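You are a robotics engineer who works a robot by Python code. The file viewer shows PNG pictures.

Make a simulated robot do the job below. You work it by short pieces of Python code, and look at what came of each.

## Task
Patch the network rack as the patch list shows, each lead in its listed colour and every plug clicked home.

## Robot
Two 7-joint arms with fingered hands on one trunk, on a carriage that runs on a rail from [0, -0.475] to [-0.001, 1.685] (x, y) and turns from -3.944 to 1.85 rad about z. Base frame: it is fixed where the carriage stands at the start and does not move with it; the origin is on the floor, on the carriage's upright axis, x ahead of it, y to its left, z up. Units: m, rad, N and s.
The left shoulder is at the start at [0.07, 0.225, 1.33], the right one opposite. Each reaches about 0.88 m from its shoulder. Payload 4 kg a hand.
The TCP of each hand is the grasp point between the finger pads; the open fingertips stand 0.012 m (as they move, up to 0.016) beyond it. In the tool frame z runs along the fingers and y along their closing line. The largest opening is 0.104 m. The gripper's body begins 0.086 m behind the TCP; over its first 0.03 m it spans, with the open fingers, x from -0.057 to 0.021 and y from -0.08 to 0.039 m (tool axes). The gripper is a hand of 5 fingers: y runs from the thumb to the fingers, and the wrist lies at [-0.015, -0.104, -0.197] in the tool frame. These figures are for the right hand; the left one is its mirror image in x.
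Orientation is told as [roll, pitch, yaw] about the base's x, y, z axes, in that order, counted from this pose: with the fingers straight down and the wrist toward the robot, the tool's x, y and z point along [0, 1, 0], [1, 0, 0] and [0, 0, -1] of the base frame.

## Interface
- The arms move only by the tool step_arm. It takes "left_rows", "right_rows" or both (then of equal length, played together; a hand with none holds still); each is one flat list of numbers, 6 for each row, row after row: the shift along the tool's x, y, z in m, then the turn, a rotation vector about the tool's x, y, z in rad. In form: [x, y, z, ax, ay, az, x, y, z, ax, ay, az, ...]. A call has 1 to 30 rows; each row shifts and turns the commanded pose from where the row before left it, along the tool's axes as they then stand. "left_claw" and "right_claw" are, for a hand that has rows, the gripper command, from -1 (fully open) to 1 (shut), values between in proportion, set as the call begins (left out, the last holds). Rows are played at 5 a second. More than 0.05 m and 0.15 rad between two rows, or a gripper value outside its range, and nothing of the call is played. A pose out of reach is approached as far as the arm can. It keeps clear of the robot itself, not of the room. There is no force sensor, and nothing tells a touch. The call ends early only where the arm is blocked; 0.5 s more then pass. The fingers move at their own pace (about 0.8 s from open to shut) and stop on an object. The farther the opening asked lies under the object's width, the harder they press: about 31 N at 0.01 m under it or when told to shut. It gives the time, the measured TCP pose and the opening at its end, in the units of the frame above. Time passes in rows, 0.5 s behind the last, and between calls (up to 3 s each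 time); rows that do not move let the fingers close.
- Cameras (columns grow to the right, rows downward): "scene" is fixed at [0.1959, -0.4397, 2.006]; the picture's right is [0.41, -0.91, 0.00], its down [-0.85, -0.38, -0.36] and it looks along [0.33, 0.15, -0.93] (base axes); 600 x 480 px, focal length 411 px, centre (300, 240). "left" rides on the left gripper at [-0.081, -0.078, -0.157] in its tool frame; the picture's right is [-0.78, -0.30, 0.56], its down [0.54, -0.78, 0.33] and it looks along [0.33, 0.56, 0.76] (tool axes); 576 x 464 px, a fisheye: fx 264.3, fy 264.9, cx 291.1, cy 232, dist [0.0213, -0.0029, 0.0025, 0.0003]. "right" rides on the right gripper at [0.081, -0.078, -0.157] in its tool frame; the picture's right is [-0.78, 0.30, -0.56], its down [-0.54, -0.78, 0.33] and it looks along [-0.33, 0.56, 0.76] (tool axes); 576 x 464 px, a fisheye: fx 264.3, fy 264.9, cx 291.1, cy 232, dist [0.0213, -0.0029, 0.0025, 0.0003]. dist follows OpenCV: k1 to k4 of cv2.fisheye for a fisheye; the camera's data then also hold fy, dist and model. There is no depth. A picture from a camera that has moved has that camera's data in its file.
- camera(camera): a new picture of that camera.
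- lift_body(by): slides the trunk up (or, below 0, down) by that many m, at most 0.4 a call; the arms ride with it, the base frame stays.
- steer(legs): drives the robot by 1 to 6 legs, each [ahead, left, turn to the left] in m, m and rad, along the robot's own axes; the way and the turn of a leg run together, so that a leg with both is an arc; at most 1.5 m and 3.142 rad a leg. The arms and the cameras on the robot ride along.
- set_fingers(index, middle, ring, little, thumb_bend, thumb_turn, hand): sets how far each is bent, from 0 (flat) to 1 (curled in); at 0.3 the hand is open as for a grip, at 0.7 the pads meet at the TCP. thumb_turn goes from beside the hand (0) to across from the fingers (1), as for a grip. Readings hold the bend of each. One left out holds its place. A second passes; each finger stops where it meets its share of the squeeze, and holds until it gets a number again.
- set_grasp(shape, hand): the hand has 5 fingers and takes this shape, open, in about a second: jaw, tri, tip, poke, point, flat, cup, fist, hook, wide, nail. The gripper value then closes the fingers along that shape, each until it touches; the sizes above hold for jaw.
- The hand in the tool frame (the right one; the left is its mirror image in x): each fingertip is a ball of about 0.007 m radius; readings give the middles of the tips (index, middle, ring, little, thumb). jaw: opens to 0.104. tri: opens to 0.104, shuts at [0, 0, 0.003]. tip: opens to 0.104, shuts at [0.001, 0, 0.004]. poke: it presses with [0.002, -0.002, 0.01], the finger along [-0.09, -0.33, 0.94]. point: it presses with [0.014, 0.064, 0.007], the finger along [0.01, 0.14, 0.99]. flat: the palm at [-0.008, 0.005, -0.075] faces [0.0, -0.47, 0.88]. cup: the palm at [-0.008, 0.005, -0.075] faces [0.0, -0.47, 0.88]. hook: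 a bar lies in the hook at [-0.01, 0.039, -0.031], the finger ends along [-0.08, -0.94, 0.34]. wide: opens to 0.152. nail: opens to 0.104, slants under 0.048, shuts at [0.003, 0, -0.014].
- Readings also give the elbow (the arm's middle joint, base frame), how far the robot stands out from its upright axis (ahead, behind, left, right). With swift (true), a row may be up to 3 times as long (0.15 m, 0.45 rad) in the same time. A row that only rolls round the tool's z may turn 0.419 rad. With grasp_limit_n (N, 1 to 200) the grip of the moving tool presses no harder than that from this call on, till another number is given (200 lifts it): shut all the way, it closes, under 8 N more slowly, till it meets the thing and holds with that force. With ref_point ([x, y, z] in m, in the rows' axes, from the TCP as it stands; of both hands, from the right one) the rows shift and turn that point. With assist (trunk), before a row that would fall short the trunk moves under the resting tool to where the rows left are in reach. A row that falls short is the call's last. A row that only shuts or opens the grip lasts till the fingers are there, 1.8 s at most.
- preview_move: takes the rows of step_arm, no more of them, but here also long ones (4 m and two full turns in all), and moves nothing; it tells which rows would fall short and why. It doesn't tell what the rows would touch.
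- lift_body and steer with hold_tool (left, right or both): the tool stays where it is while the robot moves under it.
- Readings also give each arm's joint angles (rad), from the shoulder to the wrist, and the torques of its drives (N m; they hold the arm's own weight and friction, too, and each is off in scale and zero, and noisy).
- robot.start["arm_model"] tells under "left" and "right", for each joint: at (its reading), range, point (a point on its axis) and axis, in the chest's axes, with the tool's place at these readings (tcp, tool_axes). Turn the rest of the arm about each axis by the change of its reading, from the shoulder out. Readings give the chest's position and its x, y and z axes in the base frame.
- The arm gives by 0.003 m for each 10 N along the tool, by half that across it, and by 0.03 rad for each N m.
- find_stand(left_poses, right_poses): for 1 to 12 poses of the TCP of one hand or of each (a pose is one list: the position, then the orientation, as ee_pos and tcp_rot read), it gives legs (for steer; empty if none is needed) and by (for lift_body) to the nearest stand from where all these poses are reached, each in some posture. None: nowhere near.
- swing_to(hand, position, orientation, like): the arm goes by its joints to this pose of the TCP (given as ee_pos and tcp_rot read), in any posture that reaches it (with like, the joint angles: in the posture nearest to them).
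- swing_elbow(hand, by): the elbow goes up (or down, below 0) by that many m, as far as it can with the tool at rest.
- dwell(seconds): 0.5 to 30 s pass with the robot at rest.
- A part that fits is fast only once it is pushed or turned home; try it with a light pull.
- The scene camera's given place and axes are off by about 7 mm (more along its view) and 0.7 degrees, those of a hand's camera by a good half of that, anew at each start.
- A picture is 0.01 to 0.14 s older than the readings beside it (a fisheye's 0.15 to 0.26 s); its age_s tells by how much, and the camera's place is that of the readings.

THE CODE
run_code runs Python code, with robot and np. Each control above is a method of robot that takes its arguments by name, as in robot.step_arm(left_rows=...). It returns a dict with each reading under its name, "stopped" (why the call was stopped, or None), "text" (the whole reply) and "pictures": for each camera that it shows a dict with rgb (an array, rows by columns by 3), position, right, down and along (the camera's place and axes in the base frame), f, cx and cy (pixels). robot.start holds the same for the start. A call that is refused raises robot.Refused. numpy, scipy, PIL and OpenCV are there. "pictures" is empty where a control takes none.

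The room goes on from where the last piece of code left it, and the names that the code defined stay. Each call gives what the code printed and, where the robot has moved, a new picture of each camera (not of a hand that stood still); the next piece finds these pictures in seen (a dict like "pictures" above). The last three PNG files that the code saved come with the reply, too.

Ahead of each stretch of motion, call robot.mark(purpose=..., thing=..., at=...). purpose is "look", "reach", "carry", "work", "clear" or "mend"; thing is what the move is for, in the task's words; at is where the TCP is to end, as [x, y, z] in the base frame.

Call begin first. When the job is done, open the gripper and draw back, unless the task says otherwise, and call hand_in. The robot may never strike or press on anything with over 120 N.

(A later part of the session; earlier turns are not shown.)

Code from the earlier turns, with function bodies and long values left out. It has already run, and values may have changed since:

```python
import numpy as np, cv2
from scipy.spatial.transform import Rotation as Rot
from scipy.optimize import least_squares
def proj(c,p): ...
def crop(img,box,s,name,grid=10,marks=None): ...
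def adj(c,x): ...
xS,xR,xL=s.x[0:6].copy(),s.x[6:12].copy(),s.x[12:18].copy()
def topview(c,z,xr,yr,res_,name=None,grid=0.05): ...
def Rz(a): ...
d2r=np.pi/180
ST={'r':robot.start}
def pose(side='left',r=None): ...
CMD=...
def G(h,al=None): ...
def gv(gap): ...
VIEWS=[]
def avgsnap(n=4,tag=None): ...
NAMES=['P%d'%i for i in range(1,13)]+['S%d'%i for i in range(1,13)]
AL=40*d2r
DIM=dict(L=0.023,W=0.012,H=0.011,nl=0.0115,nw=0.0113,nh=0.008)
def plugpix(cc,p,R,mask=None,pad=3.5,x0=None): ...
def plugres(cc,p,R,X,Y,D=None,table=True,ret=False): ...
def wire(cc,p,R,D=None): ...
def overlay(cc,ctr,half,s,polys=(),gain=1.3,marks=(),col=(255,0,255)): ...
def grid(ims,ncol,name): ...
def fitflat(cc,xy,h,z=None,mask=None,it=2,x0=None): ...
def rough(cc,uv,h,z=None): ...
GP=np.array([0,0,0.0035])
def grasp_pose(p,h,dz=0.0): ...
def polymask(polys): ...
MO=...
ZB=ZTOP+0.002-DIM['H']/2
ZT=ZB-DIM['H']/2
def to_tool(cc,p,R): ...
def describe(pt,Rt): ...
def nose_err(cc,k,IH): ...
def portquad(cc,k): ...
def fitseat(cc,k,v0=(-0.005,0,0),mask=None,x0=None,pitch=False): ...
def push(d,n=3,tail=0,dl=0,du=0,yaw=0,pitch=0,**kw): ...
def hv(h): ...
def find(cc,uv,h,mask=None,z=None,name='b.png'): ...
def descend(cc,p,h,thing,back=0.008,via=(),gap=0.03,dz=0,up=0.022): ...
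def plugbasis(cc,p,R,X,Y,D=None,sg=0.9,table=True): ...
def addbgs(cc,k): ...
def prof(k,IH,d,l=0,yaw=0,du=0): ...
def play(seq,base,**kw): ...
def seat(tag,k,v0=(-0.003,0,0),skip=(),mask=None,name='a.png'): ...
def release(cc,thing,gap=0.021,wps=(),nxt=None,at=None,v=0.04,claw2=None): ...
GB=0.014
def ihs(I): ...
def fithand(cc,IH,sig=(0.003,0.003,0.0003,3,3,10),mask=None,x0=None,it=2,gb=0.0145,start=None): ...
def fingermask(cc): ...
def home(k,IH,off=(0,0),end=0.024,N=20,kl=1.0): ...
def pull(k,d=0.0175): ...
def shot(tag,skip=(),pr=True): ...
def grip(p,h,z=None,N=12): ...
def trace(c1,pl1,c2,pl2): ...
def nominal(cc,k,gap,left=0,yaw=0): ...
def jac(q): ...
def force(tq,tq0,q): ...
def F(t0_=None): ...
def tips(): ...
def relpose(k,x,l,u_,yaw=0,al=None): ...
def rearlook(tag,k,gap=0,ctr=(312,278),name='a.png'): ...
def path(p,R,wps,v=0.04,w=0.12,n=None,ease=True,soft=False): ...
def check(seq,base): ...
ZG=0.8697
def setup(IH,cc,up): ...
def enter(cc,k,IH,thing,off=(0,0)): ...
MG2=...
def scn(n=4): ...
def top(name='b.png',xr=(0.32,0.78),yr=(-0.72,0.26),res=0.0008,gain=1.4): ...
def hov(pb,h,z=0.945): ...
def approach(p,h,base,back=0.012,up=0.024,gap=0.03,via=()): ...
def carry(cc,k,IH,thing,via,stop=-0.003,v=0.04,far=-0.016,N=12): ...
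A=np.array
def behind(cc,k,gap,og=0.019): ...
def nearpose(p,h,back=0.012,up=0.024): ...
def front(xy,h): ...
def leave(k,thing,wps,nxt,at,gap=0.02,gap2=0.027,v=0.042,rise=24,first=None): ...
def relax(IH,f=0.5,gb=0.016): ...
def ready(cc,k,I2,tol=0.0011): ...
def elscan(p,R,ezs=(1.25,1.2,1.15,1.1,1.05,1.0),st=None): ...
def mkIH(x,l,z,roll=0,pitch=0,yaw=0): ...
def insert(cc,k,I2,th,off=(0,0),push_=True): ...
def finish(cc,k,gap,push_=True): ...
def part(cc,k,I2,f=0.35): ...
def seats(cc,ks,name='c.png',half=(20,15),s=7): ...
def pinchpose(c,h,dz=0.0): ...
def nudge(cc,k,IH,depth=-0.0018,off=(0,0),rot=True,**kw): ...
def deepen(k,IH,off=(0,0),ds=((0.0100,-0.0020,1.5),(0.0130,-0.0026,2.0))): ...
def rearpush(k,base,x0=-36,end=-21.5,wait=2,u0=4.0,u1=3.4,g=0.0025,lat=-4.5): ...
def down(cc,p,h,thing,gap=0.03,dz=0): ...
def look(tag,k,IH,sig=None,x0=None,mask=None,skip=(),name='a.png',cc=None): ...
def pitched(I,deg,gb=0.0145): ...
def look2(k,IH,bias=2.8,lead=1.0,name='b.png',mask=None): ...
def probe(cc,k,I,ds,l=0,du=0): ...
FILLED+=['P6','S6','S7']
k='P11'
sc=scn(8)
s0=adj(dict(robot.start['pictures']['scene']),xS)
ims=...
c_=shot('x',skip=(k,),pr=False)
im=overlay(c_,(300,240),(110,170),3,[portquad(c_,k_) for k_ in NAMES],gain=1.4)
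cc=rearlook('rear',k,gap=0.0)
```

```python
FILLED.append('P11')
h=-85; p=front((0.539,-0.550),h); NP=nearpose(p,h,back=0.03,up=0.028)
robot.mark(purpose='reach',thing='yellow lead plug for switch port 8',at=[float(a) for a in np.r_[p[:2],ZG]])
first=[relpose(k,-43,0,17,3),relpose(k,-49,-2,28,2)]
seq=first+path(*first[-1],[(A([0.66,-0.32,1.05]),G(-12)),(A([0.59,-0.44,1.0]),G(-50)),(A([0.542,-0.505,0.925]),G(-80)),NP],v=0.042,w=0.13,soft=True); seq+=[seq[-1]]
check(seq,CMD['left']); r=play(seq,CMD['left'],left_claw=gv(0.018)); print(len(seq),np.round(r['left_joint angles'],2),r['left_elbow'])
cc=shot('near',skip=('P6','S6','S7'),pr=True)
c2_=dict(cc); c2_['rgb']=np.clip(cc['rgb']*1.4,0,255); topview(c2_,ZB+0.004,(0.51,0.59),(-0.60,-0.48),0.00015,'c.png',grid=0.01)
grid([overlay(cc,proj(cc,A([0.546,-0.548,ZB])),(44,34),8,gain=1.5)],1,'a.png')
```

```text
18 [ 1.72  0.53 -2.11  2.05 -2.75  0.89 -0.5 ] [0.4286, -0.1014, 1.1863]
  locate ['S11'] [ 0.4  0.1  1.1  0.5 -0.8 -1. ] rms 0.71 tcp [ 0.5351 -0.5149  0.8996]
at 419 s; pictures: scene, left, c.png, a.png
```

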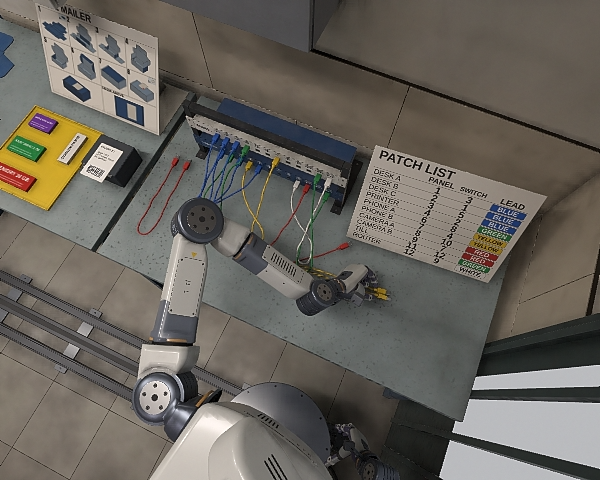

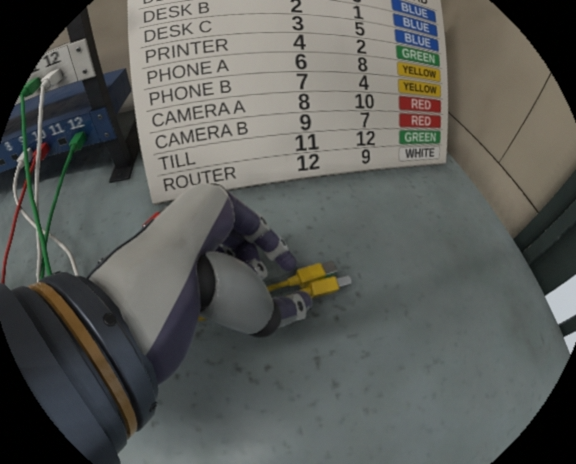

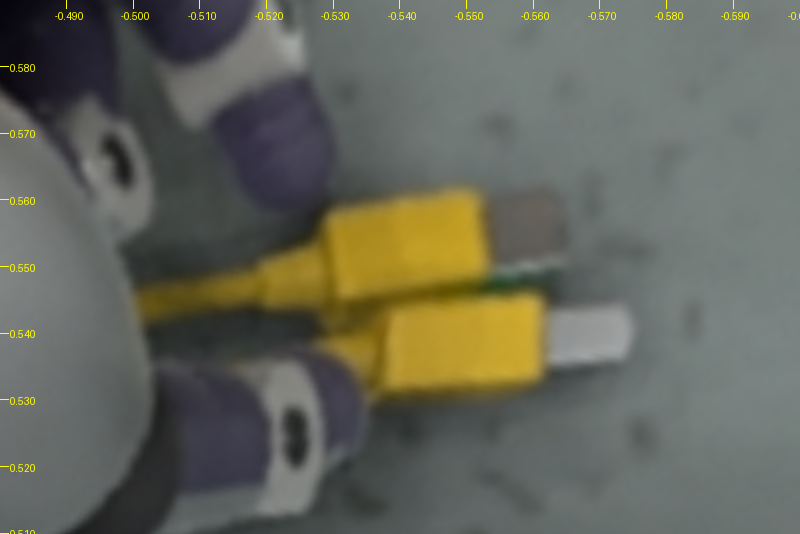

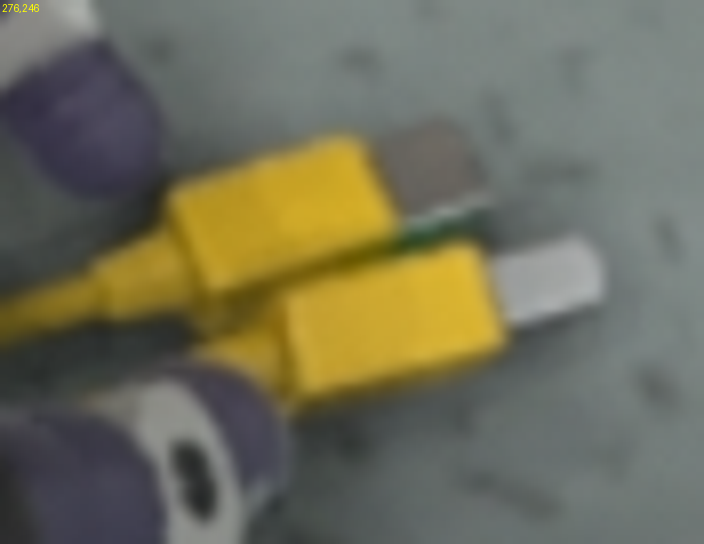

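```python
import inspect
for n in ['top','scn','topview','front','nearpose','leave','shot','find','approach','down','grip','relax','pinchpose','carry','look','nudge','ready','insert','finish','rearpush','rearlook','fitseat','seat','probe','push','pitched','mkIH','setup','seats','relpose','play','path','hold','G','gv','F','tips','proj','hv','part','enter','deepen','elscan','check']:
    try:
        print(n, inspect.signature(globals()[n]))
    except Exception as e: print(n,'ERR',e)
print(cc.keys())
print(CMD['left'])
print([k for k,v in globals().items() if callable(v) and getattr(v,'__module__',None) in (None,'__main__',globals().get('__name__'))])
```

```text
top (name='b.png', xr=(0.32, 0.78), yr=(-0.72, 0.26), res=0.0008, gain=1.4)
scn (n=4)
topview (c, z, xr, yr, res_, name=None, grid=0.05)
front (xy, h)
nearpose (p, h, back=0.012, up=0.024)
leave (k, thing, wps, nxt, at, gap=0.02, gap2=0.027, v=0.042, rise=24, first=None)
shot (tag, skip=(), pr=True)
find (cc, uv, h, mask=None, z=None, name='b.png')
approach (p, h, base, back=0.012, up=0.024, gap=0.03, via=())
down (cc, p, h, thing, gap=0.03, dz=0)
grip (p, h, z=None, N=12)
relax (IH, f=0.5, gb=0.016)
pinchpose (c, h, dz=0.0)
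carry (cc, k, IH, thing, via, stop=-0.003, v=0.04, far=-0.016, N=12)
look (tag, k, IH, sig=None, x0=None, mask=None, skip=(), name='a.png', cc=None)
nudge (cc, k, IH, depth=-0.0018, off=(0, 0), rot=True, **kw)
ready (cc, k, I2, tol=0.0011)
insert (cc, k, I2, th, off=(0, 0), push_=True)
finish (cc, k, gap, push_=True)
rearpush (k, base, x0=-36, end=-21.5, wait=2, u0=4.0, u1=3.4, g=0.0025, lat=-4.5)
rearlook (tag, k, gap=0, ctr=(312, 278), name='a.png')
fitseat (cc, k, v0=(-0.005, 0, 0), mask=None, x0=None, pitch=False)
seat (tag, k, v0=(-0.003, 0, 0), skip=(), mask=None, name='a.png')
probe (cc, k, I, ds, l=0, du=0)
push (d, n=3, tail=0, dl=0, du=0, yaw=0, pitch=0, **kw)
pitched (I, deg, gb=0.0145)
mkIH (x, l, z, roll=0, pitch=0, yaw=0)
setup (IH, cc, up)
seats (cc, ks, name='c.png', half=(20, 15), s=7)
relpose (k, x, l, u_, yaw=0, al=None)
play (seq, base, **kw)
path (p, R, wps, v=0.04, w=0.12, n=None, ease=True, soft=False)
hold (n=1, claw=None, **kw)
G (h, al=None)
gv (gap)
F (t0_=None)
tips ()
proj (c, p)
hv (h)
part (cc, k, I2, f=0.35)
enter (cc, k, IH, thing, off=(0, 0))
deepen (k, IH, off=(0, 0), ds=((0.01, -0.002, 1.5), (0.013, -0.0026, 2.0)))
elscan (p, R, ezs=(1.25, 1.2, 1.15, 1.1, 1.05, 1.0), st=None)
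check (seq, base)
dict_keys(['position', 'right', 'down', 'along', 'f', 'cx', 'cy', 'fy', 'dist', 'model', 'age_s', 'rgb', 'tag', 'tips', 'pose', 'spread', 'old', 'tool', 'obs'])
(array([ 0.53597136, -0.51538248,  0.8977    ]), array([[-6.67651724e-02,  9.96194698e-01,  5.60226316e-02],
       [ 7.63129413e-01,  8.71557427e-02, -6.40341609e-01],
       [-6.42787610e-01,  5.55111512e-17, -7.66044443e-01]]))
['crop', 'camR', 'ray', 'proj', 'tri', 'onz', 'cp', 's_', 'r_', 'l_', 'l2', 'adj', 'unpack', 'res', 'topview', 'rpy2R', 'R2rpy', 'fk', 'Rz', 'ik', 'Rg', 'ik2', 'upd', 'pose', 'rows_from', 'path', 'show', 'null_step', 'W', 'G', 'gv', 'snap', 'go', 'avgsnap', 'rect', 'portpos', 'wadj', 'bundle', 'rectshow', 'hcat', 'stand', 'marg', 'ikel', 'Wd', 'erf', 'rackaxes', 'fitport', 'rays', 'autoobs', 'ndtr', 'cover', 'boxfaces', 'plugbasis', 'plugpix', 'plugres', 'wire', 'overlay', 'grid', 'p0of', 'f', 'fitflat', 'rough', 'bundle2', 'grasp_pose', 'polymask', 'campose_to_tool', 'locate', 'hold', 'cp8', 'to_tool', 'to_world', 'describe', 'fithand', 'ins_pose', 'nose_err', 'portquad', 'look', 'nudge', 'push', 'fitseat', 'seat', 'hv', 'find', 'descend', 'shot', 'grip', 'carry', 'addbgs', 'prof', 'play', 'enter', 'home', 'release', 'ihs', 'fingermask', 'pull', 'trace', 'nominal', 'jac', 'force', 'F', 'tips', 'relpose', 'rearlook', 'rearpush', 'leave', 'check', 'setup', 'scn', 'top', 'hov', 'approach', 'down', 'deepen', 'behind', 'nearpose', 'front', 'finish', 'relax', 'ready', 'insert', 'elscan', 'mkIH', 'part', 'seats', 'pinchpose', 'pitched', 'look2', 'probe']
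at 419 s; pictures: none, as the robot has not moved
```

```python
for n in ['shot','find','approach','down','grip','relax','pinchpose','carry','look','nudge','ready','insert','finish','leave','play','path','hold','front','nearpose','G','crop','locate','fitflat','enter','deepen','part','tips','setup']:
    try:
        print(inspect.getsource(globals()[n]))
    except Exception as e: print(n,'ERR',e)
from PIL import Image
Image.fromarray(cc['rgb']).resize((1152,928),Image.LANCZOS).save('a.png')
```

```text
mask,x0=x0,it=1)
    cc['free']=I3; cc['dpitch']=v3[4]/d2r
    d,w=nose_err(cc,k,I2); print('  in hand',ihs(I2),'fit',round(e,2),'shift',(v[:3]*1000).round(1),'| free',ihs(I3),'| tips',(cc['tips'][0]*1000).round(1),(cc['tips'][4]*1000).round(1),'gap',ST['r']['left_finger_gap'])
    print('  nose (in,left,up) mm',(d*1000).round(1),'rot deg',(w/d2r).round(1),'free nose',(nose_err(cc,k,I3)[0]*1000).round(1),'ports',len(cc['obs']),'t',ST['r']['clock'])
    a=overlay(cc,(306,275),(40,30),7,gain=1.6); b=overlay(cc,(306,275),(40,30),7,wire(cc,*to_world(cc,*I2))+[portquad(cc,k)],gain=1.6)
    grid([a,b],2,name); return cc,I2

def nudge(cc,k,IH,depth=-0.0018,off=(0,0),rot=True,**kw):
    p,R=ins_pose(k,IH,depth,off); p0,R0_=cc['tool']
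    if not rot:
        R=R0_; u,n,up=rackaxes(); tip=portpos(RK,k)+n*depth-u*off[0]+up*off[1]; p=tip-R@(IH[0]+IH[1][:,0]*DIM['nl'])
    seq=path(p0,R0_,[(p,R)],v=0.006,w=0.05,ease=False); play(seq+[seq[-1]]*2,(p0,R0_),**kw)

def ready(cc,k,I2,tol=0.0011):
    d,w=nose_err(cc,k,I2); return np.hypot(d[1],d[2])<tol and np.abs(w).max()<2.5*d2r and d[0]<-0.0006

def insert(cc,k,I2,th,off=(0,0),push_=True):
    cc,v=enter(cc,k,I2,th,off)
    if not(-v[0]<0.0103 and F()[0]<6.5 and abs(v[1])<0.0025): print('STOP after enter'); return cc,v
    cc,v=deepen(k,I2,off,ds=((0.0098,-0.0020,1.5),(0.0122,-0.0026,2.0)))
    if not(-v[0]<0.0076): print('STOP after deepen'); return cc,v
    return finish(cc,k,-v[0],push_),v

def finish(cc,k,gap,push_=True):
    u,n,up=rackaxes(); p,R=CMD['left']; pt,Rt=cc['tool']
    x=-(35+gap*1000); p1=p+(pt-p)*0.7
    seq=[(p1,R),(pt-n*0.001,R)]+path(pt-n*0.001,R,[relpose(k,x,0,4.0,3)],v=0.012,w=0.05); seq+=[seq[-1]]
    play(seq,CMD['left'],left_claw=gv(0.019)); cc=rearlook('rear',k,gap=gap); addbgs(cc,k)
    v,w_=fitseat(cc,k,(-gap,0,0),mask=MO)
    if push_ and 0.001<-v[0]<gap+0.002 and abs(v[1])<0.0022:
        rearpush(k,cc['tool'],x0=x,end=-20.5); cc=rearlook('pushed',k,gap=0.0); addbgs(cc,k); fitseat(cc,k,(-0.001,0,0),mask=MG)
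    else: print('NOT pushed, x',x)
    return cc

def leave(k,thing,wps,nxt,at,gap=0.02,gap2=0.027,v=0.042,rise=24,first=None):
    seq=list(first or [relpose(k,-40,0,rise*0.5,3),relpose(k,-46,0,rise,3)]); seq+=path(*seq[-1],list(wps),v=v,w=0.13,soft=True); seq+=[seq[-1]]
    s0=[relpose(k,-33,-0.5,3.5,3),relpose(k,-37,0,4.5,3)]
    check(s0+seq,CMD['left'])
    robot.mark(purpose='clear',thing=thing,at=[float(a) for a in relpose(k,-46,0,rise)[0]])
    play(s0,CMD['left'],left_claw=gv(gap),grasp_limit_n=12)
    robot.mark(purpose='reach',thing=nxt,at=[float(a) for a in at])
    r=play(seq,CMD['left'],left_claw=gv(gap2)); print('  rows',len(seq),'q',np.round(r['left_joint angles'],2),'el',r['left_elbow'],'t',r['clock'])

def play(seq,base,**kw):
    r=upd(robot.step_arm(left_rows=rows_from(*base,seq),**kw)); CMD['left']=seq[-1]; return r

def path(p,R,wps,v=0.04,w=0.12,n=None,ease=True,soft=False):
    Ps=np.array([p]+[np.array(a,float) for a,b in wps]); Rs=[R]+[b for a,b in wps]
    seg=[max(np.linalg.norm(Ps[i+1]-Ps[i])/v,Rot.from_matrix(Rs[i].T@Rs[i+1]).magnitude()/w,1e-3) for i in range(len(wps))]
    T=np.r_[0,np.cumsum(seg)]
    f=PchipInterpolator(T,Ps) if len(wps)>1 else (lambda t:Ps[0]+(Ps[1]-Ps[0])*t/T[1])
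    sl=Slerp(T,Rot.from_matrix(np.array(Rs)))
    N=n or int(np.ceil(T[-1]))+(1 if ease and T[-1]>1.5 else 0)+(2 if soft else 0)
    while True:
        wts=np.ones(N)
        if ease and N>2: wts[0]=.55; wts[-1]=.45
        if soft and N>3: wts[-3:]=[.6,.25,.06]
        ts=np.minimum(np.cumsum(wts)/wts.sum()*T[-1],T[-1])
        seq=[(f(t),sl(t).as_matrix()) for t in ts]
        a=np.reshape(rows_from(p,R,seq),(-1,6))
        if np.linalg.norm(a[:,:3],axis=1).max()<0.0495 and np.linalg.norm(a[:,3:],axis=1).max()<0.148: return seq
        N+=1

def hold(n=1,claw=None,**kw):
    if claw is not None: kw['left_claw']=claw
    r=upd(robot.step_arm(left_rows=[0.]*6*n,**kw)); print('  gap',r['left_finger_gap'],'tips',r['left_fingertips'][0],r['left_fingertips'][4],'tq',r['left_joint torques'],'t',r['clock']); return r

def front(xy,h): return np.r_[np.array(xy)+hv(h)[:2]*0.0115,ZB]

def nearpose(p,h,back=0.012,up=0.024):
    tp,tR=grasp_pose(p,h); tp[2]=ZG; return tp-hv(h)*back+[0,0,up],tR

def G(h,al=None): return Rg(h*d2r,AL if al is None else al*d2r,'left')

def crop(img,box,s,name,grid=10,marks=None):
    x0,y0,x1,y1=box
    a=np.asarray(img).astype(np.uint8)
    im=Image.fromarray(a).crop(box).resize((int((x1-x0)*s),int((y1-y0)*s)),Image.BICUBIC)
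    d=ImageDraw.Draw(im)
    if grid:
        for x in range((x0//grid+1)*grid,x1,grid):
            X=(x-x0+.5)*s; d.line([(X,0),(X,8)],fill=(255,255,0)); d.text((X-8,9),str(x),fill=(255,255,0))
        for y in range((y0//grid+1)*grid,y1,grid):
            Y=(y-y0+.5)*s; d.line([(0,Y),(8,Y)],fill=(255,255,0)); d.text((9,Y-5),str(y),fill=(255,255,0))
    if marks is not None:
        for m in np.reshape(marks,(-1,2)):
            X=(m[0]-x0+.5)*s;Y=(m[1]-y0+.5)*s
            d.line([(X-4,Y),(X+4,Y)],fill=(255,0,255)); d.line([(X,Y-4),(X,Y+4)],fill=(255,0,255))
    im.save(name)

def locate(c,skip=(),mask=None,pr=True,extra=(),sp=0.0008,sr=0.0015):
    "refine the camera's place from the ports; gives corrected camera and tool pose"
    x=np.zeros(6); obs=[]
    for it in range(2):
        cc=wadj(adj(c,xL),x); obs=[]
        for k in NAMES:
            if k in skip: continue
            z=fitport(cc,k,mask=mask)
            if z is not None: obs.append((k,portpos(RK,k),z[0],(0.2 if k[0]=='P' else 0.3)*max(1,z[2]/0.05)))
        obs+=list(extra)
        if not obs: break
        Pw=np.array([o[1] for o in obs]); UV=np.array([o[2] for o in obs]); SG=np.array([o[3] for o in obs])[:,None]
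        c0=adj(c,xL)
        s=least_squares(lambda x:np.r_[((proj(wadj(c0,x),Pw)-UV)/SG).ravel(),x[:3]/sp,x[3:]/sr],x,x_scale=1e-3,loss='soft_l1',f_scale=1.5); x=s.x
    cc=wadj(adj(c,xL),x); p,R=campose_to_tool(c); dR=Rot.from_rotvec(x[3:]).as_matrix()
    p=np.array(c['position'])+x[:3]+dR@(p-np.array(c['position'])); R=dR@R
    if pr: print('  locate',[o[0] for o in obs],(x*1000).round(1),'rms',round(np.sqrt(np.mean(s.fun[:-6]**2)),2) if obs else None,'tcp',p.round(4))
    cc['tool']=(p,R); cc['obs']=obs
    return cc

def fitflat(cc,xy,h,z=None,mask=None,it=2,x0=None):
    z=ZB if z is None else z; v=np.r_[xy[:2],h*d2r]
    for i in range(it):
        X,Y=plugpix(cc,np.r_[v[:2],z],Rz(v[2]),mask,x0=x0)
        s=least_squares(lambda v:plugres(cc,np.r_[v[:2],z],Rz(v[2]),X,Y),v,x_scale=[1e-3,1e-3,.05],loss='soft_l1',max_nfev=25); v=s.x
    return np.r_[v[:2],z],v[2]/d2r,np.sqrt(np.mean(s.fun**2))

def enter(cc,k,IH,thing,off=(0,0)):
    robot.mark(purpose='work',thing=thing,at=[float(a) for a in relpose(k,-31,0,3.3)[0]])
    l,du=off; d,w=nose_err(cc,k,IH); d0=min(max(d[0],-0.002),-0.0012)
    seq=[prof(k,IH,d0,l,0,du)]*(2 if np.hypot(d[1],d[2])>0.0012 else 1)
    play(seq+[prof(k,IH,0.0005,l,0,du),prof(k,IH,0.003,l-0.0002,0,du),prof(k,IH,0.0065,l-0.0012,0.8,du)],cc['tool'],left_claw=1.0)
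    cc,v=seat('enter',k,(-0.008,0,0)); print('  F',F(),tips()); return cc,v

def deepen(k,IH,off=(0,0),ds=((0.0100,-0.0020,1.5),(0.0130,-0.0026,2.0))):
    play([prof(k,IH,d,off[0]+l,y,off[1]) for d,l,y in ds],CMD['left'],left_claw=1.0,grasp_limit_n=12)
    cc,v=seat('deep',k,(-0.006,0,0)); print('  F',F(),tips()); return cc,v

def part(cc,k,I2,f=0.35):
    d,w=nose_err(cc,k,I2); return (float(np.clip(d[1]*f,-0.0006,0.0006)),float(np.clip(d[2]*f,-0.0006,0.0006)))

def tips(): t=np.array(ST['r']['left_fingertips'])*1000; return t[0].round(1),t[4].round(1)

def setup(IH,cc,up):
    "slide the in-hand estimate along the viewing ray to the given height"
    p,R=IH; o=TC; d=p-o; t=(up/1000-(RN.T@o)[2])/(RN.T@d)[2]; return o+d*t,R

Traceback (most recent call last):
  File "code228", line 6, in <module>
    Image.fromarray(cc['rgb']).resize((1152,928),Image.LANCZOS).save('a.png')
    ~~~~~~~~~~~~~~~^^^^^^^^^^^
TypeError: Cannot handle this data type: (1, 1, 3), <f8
at 419 s; pictures: none, as the robot has not moved
```

```python
Image.fromarray(np.clip(cc['rgb'],0,255).astype(np.uint8)).resize((1152,928),Image.LANCZOS).save('a.png')
uv=proj(cc,A([0.546,-0.546,ZB])); print(uv)
x,y=[int(t) for t in np.ravel(uv)]
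crop(np.clip(cc['rgb']*1.3,0,255),(x-60,y-50,x+60,y+50),9,'b.png')
```

```text
[317.73255303 280.48228232]
at 419 s; pictures: a.png, b.png
```

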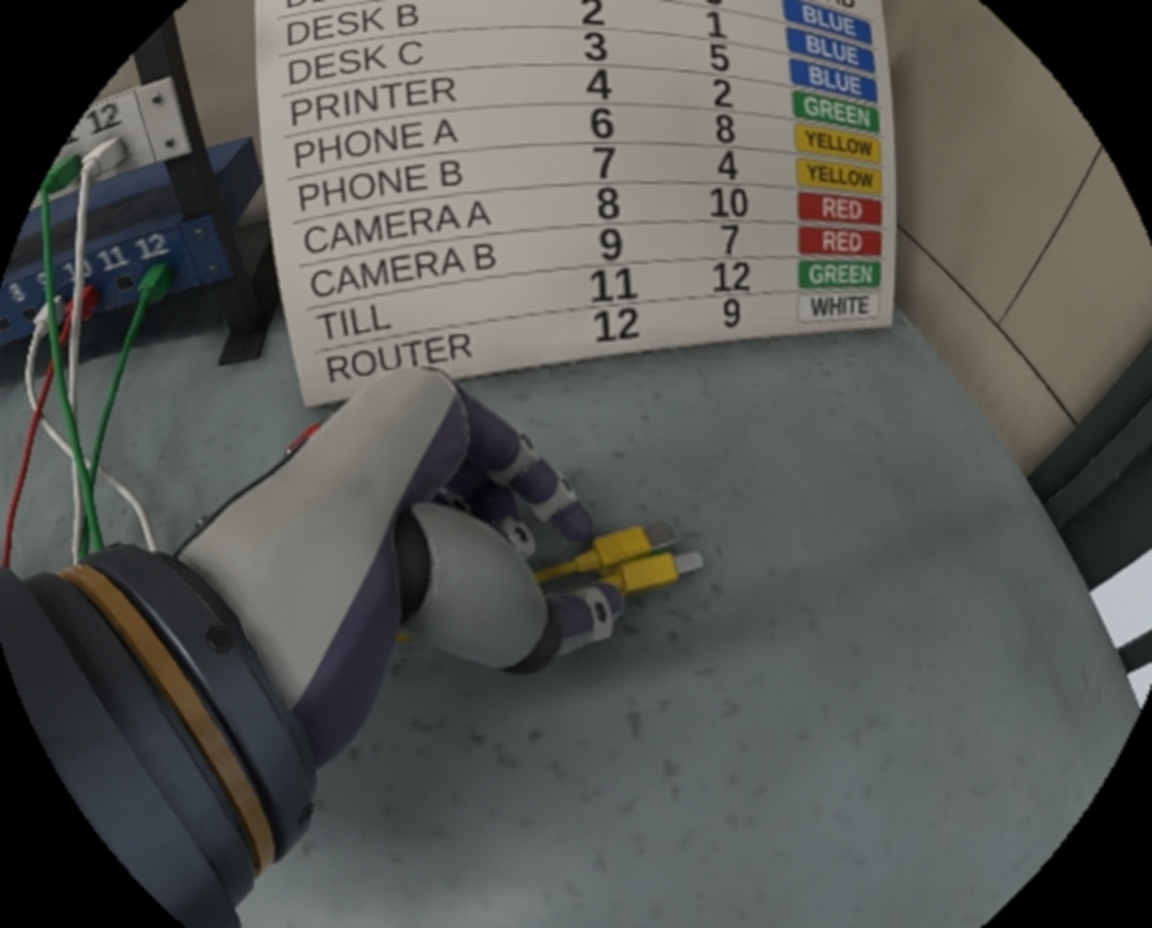

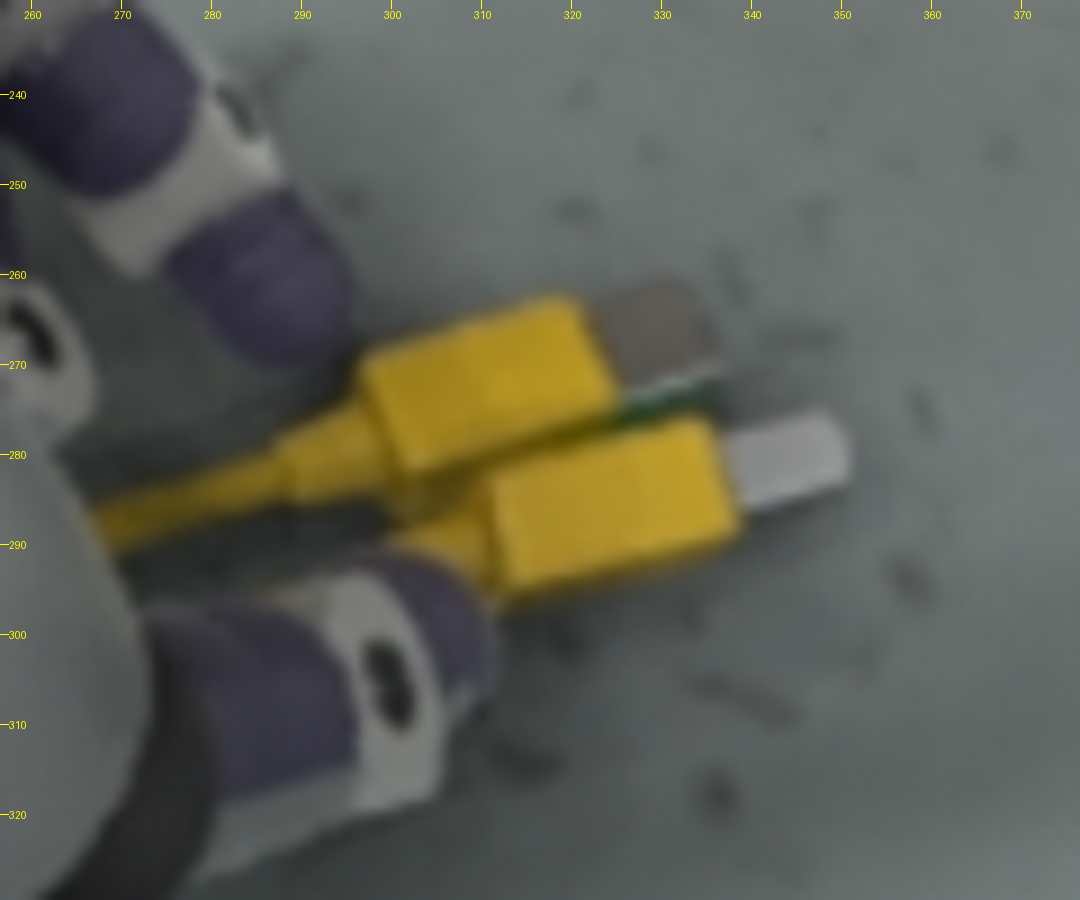

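```python
print([(i,v['tag']) for i,v in enumerate(VIEWS)][-14:], DIM, GB, GP, AL)
im=np.clip(cc['rgb'],0,255)
for y in range(268,300): print(y,' '.join('%3d,%3d,%3d'%tuple(im[y,x]) for x in (316,322,330,343)))
```

```text
[(184, 'drag'), (185, 'drag'), (186, 'near'), (187, 'shut'), (188, 'pre'), (189, 'pre'), (190, 'enter'), (191, 'deep'), (192, 'rear'), (193, 'pushed'), (194, 'pushed'), (195, 'x'), (196, 'rear'), (197, 'near')] {'L': 0.023, 'W': 0.0123, 'H': 0.0102, 'nl': 0.012, 'nw': 0.0113, 'nh': 0.0078} 0.014 [0.     0.     0.0035] 0.6981317007977318
268 133,109, 24 112, 93, 34  69, 67, 63  67, 72, 70
269 135,111, 24 123,102, 33  68, 66, 62  69, 74, 73
270 136,112, 25 133,110, 33  67, 64, 61  69, 74, 73
271 137,113, 25 139,115, 32  72, 72, 69  69, 73, 72
272 138,113, 26 141,116, 30  83, 86, 82  69, 74, 72
273 138,112, 25 138,114, 29  71, 81, 73  68, 73, 72
274 134,109, 25 130,108, 29  49, 63, 51  67, 71, 69
275 129,106, 25 111, 95, 24  40, 51, 32  67, 70, 68
276 124,102, 28  84, 73, 11  57, 59, 26  78, 81, 79
277 109, 90, 23  68, 60,  4  94, 83, 30  97, 98, 97
278  88, 72, 12  77, 67,  8 129,108, 36 106,107,106
279  77, 62,  5 103, 87, 20 144,119, 35 106,107,106
280  92, 74, 13 125,104, 27 145,119, 32 105,107,105
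281 115, 94, 26 135,111, 30 143,118, 31 105,107,106
282 126,103, 29 137,112, 32 143,118, 32 107,109,108
283 131,106, 31 137,112, 32 143,118, 33 109,112,112
284 132,108, 32 136,112, 32 142,117, 32 108,111,111
285 131,107, 31 136,112, 32 142,117, 33  87, 89, 90
286 131,107, 31 136,111, 32 142,117, 33  60, 63, 63
287 131,107, 32 135,111, 32 142,117, 33  50, 53, 53
288 129,106, 31 135,111, 32 142,118, 34  52, 56, 56
289 130,107, 32 134,111, 32 140,116, 36  54, 58, 58
290 131,108, 32 132,109, 32 129,108, 36  57, 61, 61
291 130,107, 31 129,107, 34 103, 87, 30  60, 65, 64
292 129,105, 32 117, 97, 33  80, 70, 29  62, 67, 67
293 124,103, 35  93, 77, 27  68, 63, 39  65, 69, 68
294 103, 86, 30  68, 58, 24  59, 58, 47  67, 73, 71
295  74, 62, 23  54, 50, 30  53, 55, 52  68, 74, 71
296  53, 47, 24  47, 46, 36  52, 56, 55  67, 73, 70
297  45, 43, 31  45, 46, 42  52, 56, 56  68, 74, 71
298  38, 39, 33  45, 47, 47  54, 58, 57  69, 74, 73
299  35, 37, 35  45, 48, 48  55, 59, 58  69, 74, 73
at 419 s; pictures: none, as the robot has not moved
```

```python
def Rx_(a): return Rot.from_rotvec([a*d2r,0,0]).as_matrix()
def zroll(a): return ZT+0.5*(DIM['W']*abs(np.sin(a*d2r))+DIM['H']*abs(np.cos(a*d2r)))
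def fitroll(cc,xy,h,a,mask,it=2,x0=None):
    v=np.r_[xy[:2],h*d2r]; z=zroll(a)
    for i in range(it):
        X,Y=plugpix(cc,np.r_[v[:2],z],Rz(v[2])@Rx_(a),mask,x0=x0)
        s=least_squares(lambda v:plugres(cc,np.r_[v[:2],z],Rz(v[2])@Rx_(a),X,Y),v,x_scale=[1e-3,1e-3,.05],loss='soft_l1',max_nfev=25); v=s.x
    return np.r_[v[:2],z],v[2]/d2r,np.sqrt(np.mean(s.fun**2))
thumb=polymask([[(260,292),(298,289),(308,291),(313,300),(313,330),(260,330)]]) if False else None
def pm(*polys):
    m=np.zeros((464,576),np.uint8)
    for P_ in polys: cv2.fillPoly(m,[np.array(P_,np.int32)],1)
    return m>0
mth=pm([(260,292),(298,288),(308,290),(313,300),(313,330),(260,330)],[(270,245),(297,245),(297,266),(290,273),(270,273)])
m3=mth|pm([(300,284),(311,281),(335,274),(360,268),(360,310),(300,310)])
m4=mth|pm([(280,250),(345,250),(340,272),(324,277),(300,284),(280,287)])
p3,h3,e=fitflat(cc,rough(cc,(322,268),-80,None),-80,mask=m3); print('y3',p3.round(4),h3,e)
ims=[]
for a in (0,20,45,60,70,80,90,100,112,135,160):
    p4,h4,e=fitroll(cc,rough(cc,(337,282),-86,None),-86,a,m4); print(a,p4.round(4),round(h4,1),round(e,3))
    if a in(0,45,70,90,112,135): ims.append(overlay(cc,(322,280),(34,24),6,wire(cc,p4,Rz(h4*d2r)@Rx_(a))+wire(cc,p3,Rz(h3*d2r)),gain=1.5))
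grid(ims,3,'a.png')
ims=[]
for i in (184,185,186,187):
    v=VIEWS[i]; ims.append(Image.fromarray(np.clip(v['rgb'],0,255).astype(np.uint8)))
grid(ims,2,'b.png')
```

```text
y3 [ 0.5541 -0.5631  0.8646] -86.99707605933868 1.352140022268537
0 [ 0.539  -0.5606  0.8646] -87.1 0.957
20 [ 0.5399 -0.5603  0.8664] -86.6 0.908
45 [ 0.5414 -0.5601  0.8675] -86.6 0.931
60 [ 0.5444 -0.569   0.8674] -81.8 1.596
70 [ 0.5453 -0.5726  0.8671] -79.5 1.725
80 [ 0.5504 -0.5808  0.8665] -66.7 1.399
90 [ 0.539  -0.5607  0.8657] -92.6 0.869
100 [ 0.5429 -0.5818  0.8665] -80.3 1.441
112 [ 0.5397 -0.5597  0.8672] -86.5 1.005
135 [ 0.5442 -0.5714  0.8675] -81.0 1.611
160 [ 0.5482 -0.5755  0.8664] -73.5 1.83
at 419 s; pictures: a.png, b.png
```

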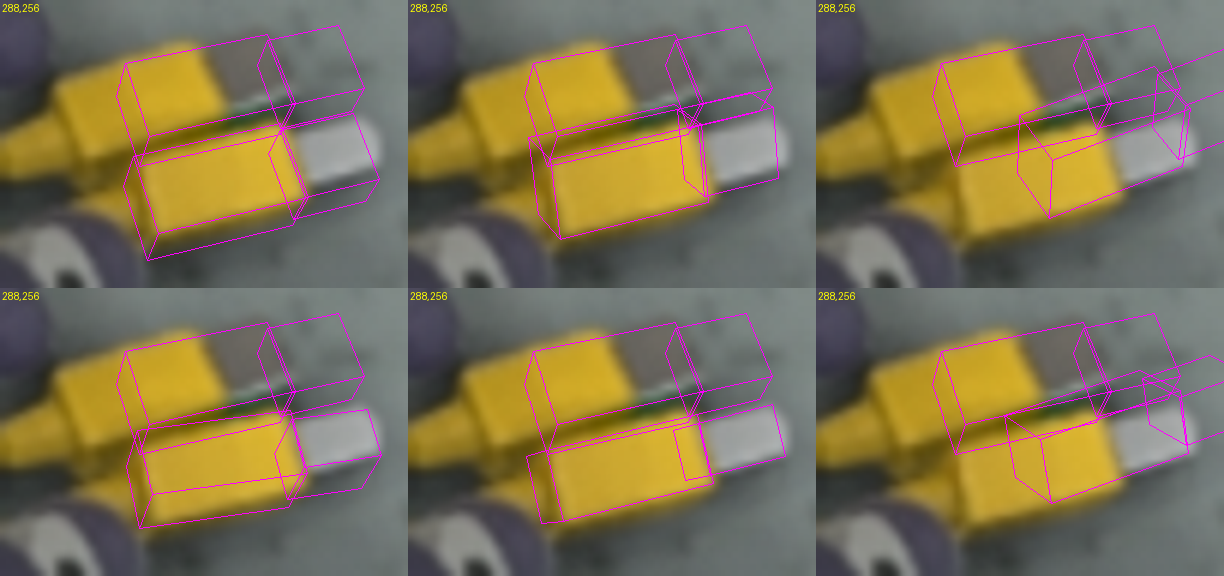

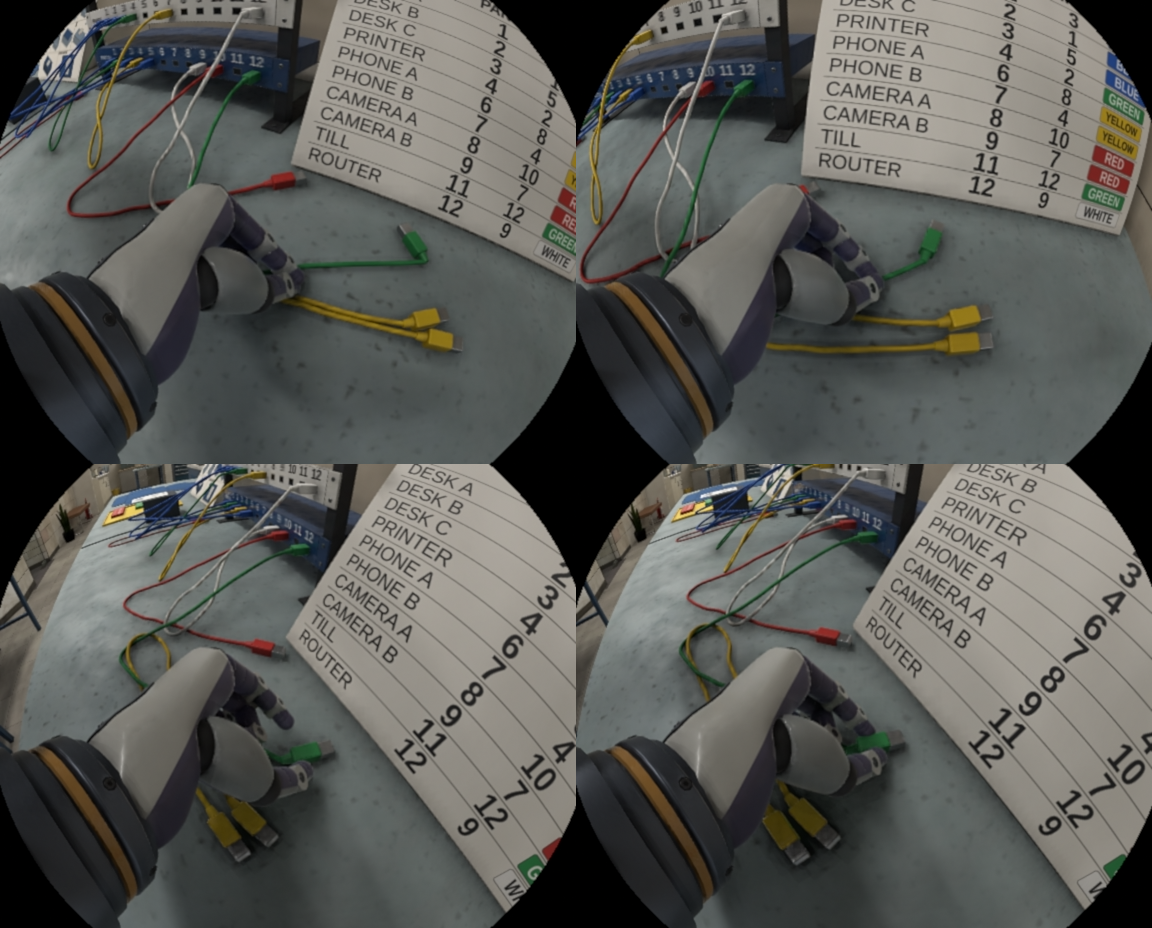

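```python
ims=[overlay(VIEWS[184],(436,332),(36,28),8,gain=1.7),overlay(VIEWS[185],(392,330),(36,28),8,gain=1.7),overlay(VIEWS[186],(245,372),(36,28),8,gain=2.2),overlay(VIEWS[187],(225,372),(36,28),8,gain=2.2)]
grid(ims,2,'a.png')
c2=avgsnap(8,'y'); 
ims=[overlay(c2,(325,280),(34,26),16,gain=1.9)]
grid(ims,1,'b.png')
p3,h3,e=fitflat(cc,rough(cc,(311,272),-80,None),-80,mask=m3); print('y3',p3.round(4),h3,e)
```

```text
y3 [ 0.5549 -0.5522  0.8646] -80.58185604353709 0.7324452834022251
at 419 s; pictures: a.png, b.png
```

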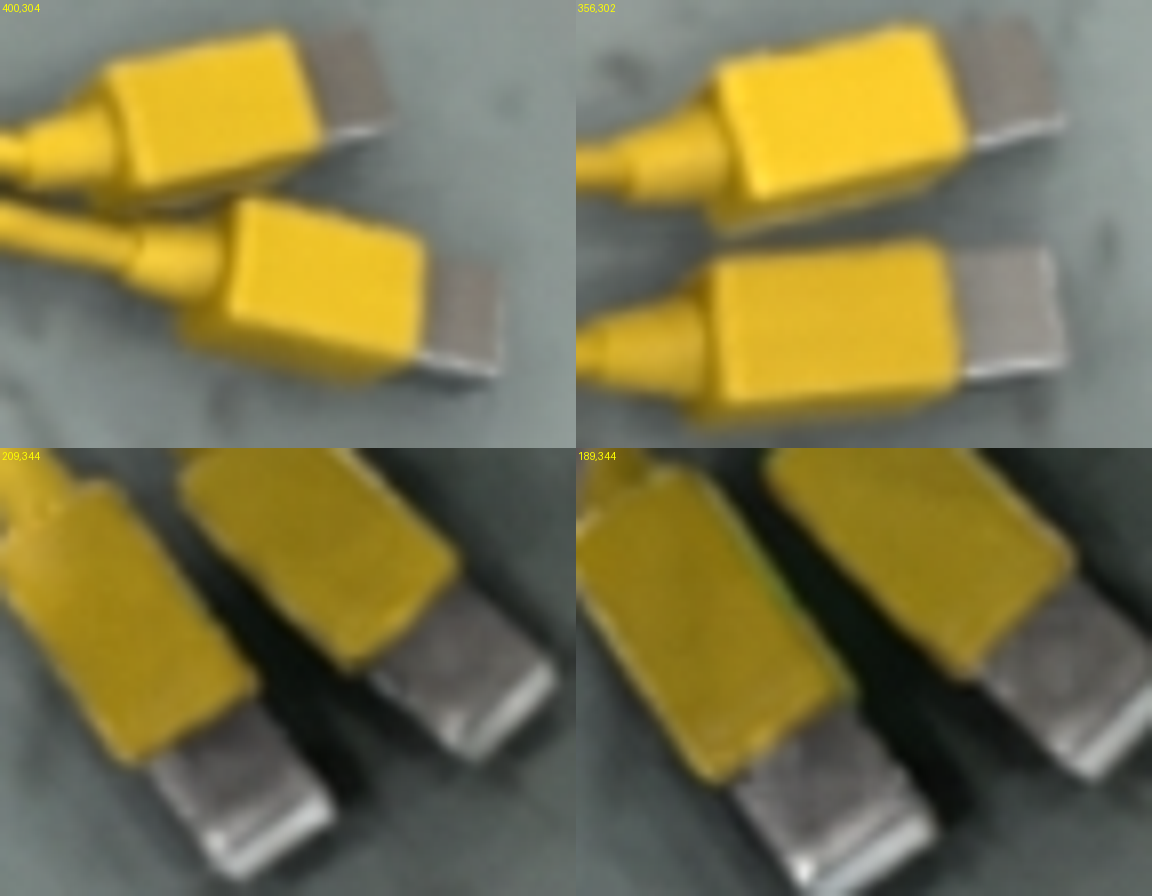

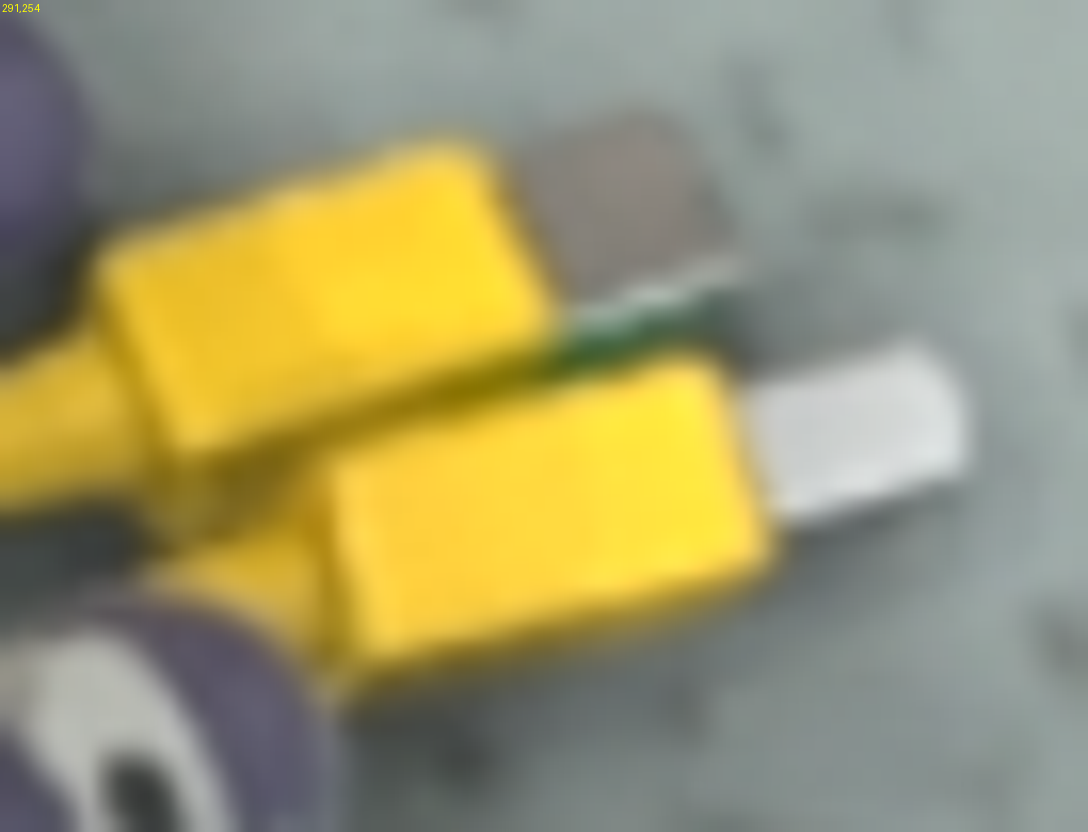

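```python
h=h3; tp,tR=grasp_pose(p3-hv(h3)*0.001,h3); tp[2]=ZG
lf=A([-np.sin(h*d2r),np.cos(h*d2r),0]); fw=hv(h)
print(cc['tool'][0].round(4),pose()[0].round(4),tp.round(4),tips(),[o[0] for o in cc['obs']])
def P_(l,z,a): return (tp+lf*l/1000+fw*a/1000+[0,0,z/1000],tR)
robot.mark(purpose='reach',thing='yellow lead plug',at=[float(a) for a in tp])
seq=path(*cc['tool'],[P_(15,22,1)],v=0.015,w=0.05,ease=False)+[P_(15,15.5,4),P_(10,11.8,4),P_(5,8,4),P_(0.5,3.5,3),P_(-1,1,1),P_(0,0,0),P_(0,0,0)]
check(seq,cc['tool'])
r=play(seq,cc['tool'],left_claw=gv(0.022))
print(tips(),F(),r['clock'])
cc=shot('swept',pr=True)
overlay(cc,(305,280),(60,45),9,gain=1.7).save('a.png')
```

```text
[ 0.5351 -0.5149  0.8996] [ 0.5339 -0.5145  0.8975] [ 0.552  -0.5351  0.8697] (array([-0.1, 15.6,  3.6]), array([  0.2, -17.1,   2.5])) ['S11']
(array([-0.8, 17.6,  4.9]), array([ -0.2, -21.3,   3.5])) [-6.2  7.6  0.2] 421.6
  locate [] [0. 0. 0. 0. 0. 0.] rms None tcp [ 0.5519 -0.5368  0.873 ]
at 422 s; pictures: scene, left, a.png
```

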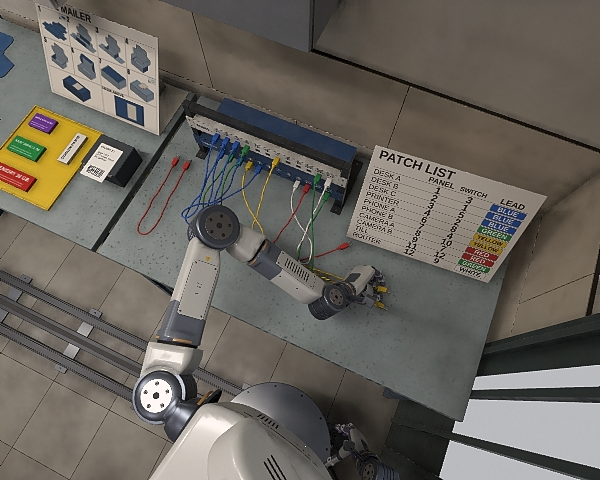

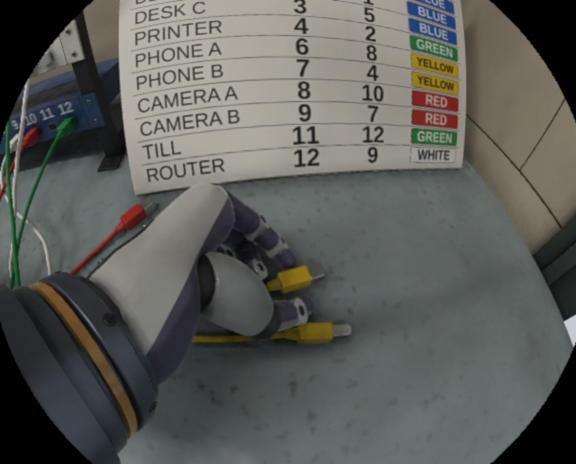

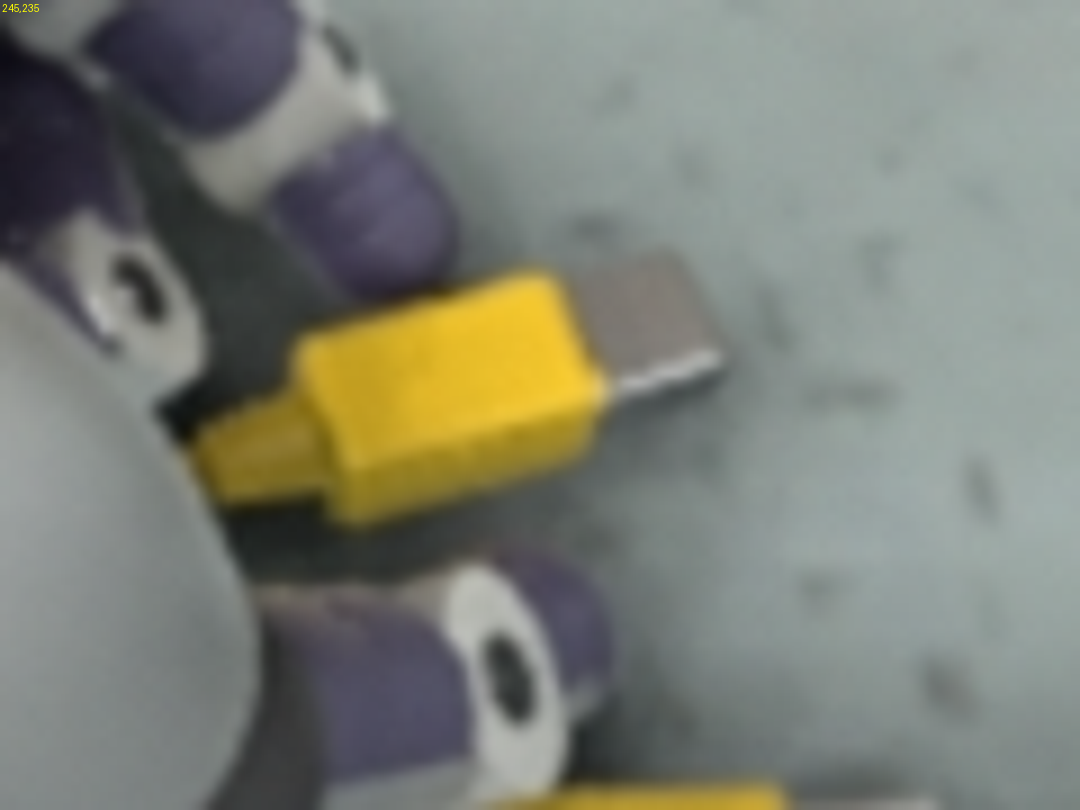

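```python
print(pose()[0],CMD['left'][0],(Rot.from_matrix(pose()[1]@CMD['left'][1].T).as_rotvec()*1000).round(1),ST['r']['left_joint torques'],ST['r']['left_joint angles'],ST['r']['left_fingertips'],ST['r']['stopped'])
pa,ha,e=fitflat(cc,p3,h3,mask=MO); print('y3',pa.round(4),ha,e,'before',p3.round(4),h3); print(ihs(to_tool(cc,pa,Rz(ha*d2r))))
for z in (0.8626,0.8646,0.8666,0.8686):
    pa,ha,e=fitflat(cc,p3,h3,mask=MO,z=z); print(z,pa.round(4),round(ha,1),round(e,3),ihs(to_tool(cc,pa,Rz(ha*d2r))))
overlay(cc,(315,325),(50,30),11,gain=1.7).save('a.png')
```

```text
[ 0.5523 -0.535   0.8742] [ 0.55204784 -0.53514562  0.8697    ] [-1.7 -7.4  0.6] [13.66, -0.2, 3.25, 0.47, 0.01, 0.26, -0.42] [1.634, 0.438, -2.086, 1.939, -2.78, 0.96, -0.456] [[-0.0008, 0.0176, 0.0049], [0.009, -0.0041, -0.0475], [0.026, -0.0071, -0.0554], [0.0357, -0.0086, -0.0618], [-0.0002, -0.0213, 0.0035]] None
y3 [ 0.5583 -0.5533  0.8646] -79.01353464666806 0.7464557667165234 before [ 0.5549 -0.5522  0.8646] -80.58185604353709
[17.3  3.6 -8.5] [-0.2  0.2  1.7]
0.8626 [ 0.5593 -0.5538  0.8626] -79.3 0.776 [ 17.9   4.5 -10.5] [-0.2  0.2  1.4]
0.8646 [ 0.5583 -0.5534  0.8646] -79.0 0.747 [17.3  3.6 -8.5] [-0.2  0.2  1.7]
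0.8666 [ 0.5574 -0.553   0.8666] -78.9 0.725 [16.8  2.7 -6.5] [-0.2  0.2  1.8]
0.8686 [ 0.5564 -0.5526  0.8686] -78.7 0.708 [16.2  1.8 -4.5] [-0.2  0.2  2. ]
at 422 s; pictures: a.png
```

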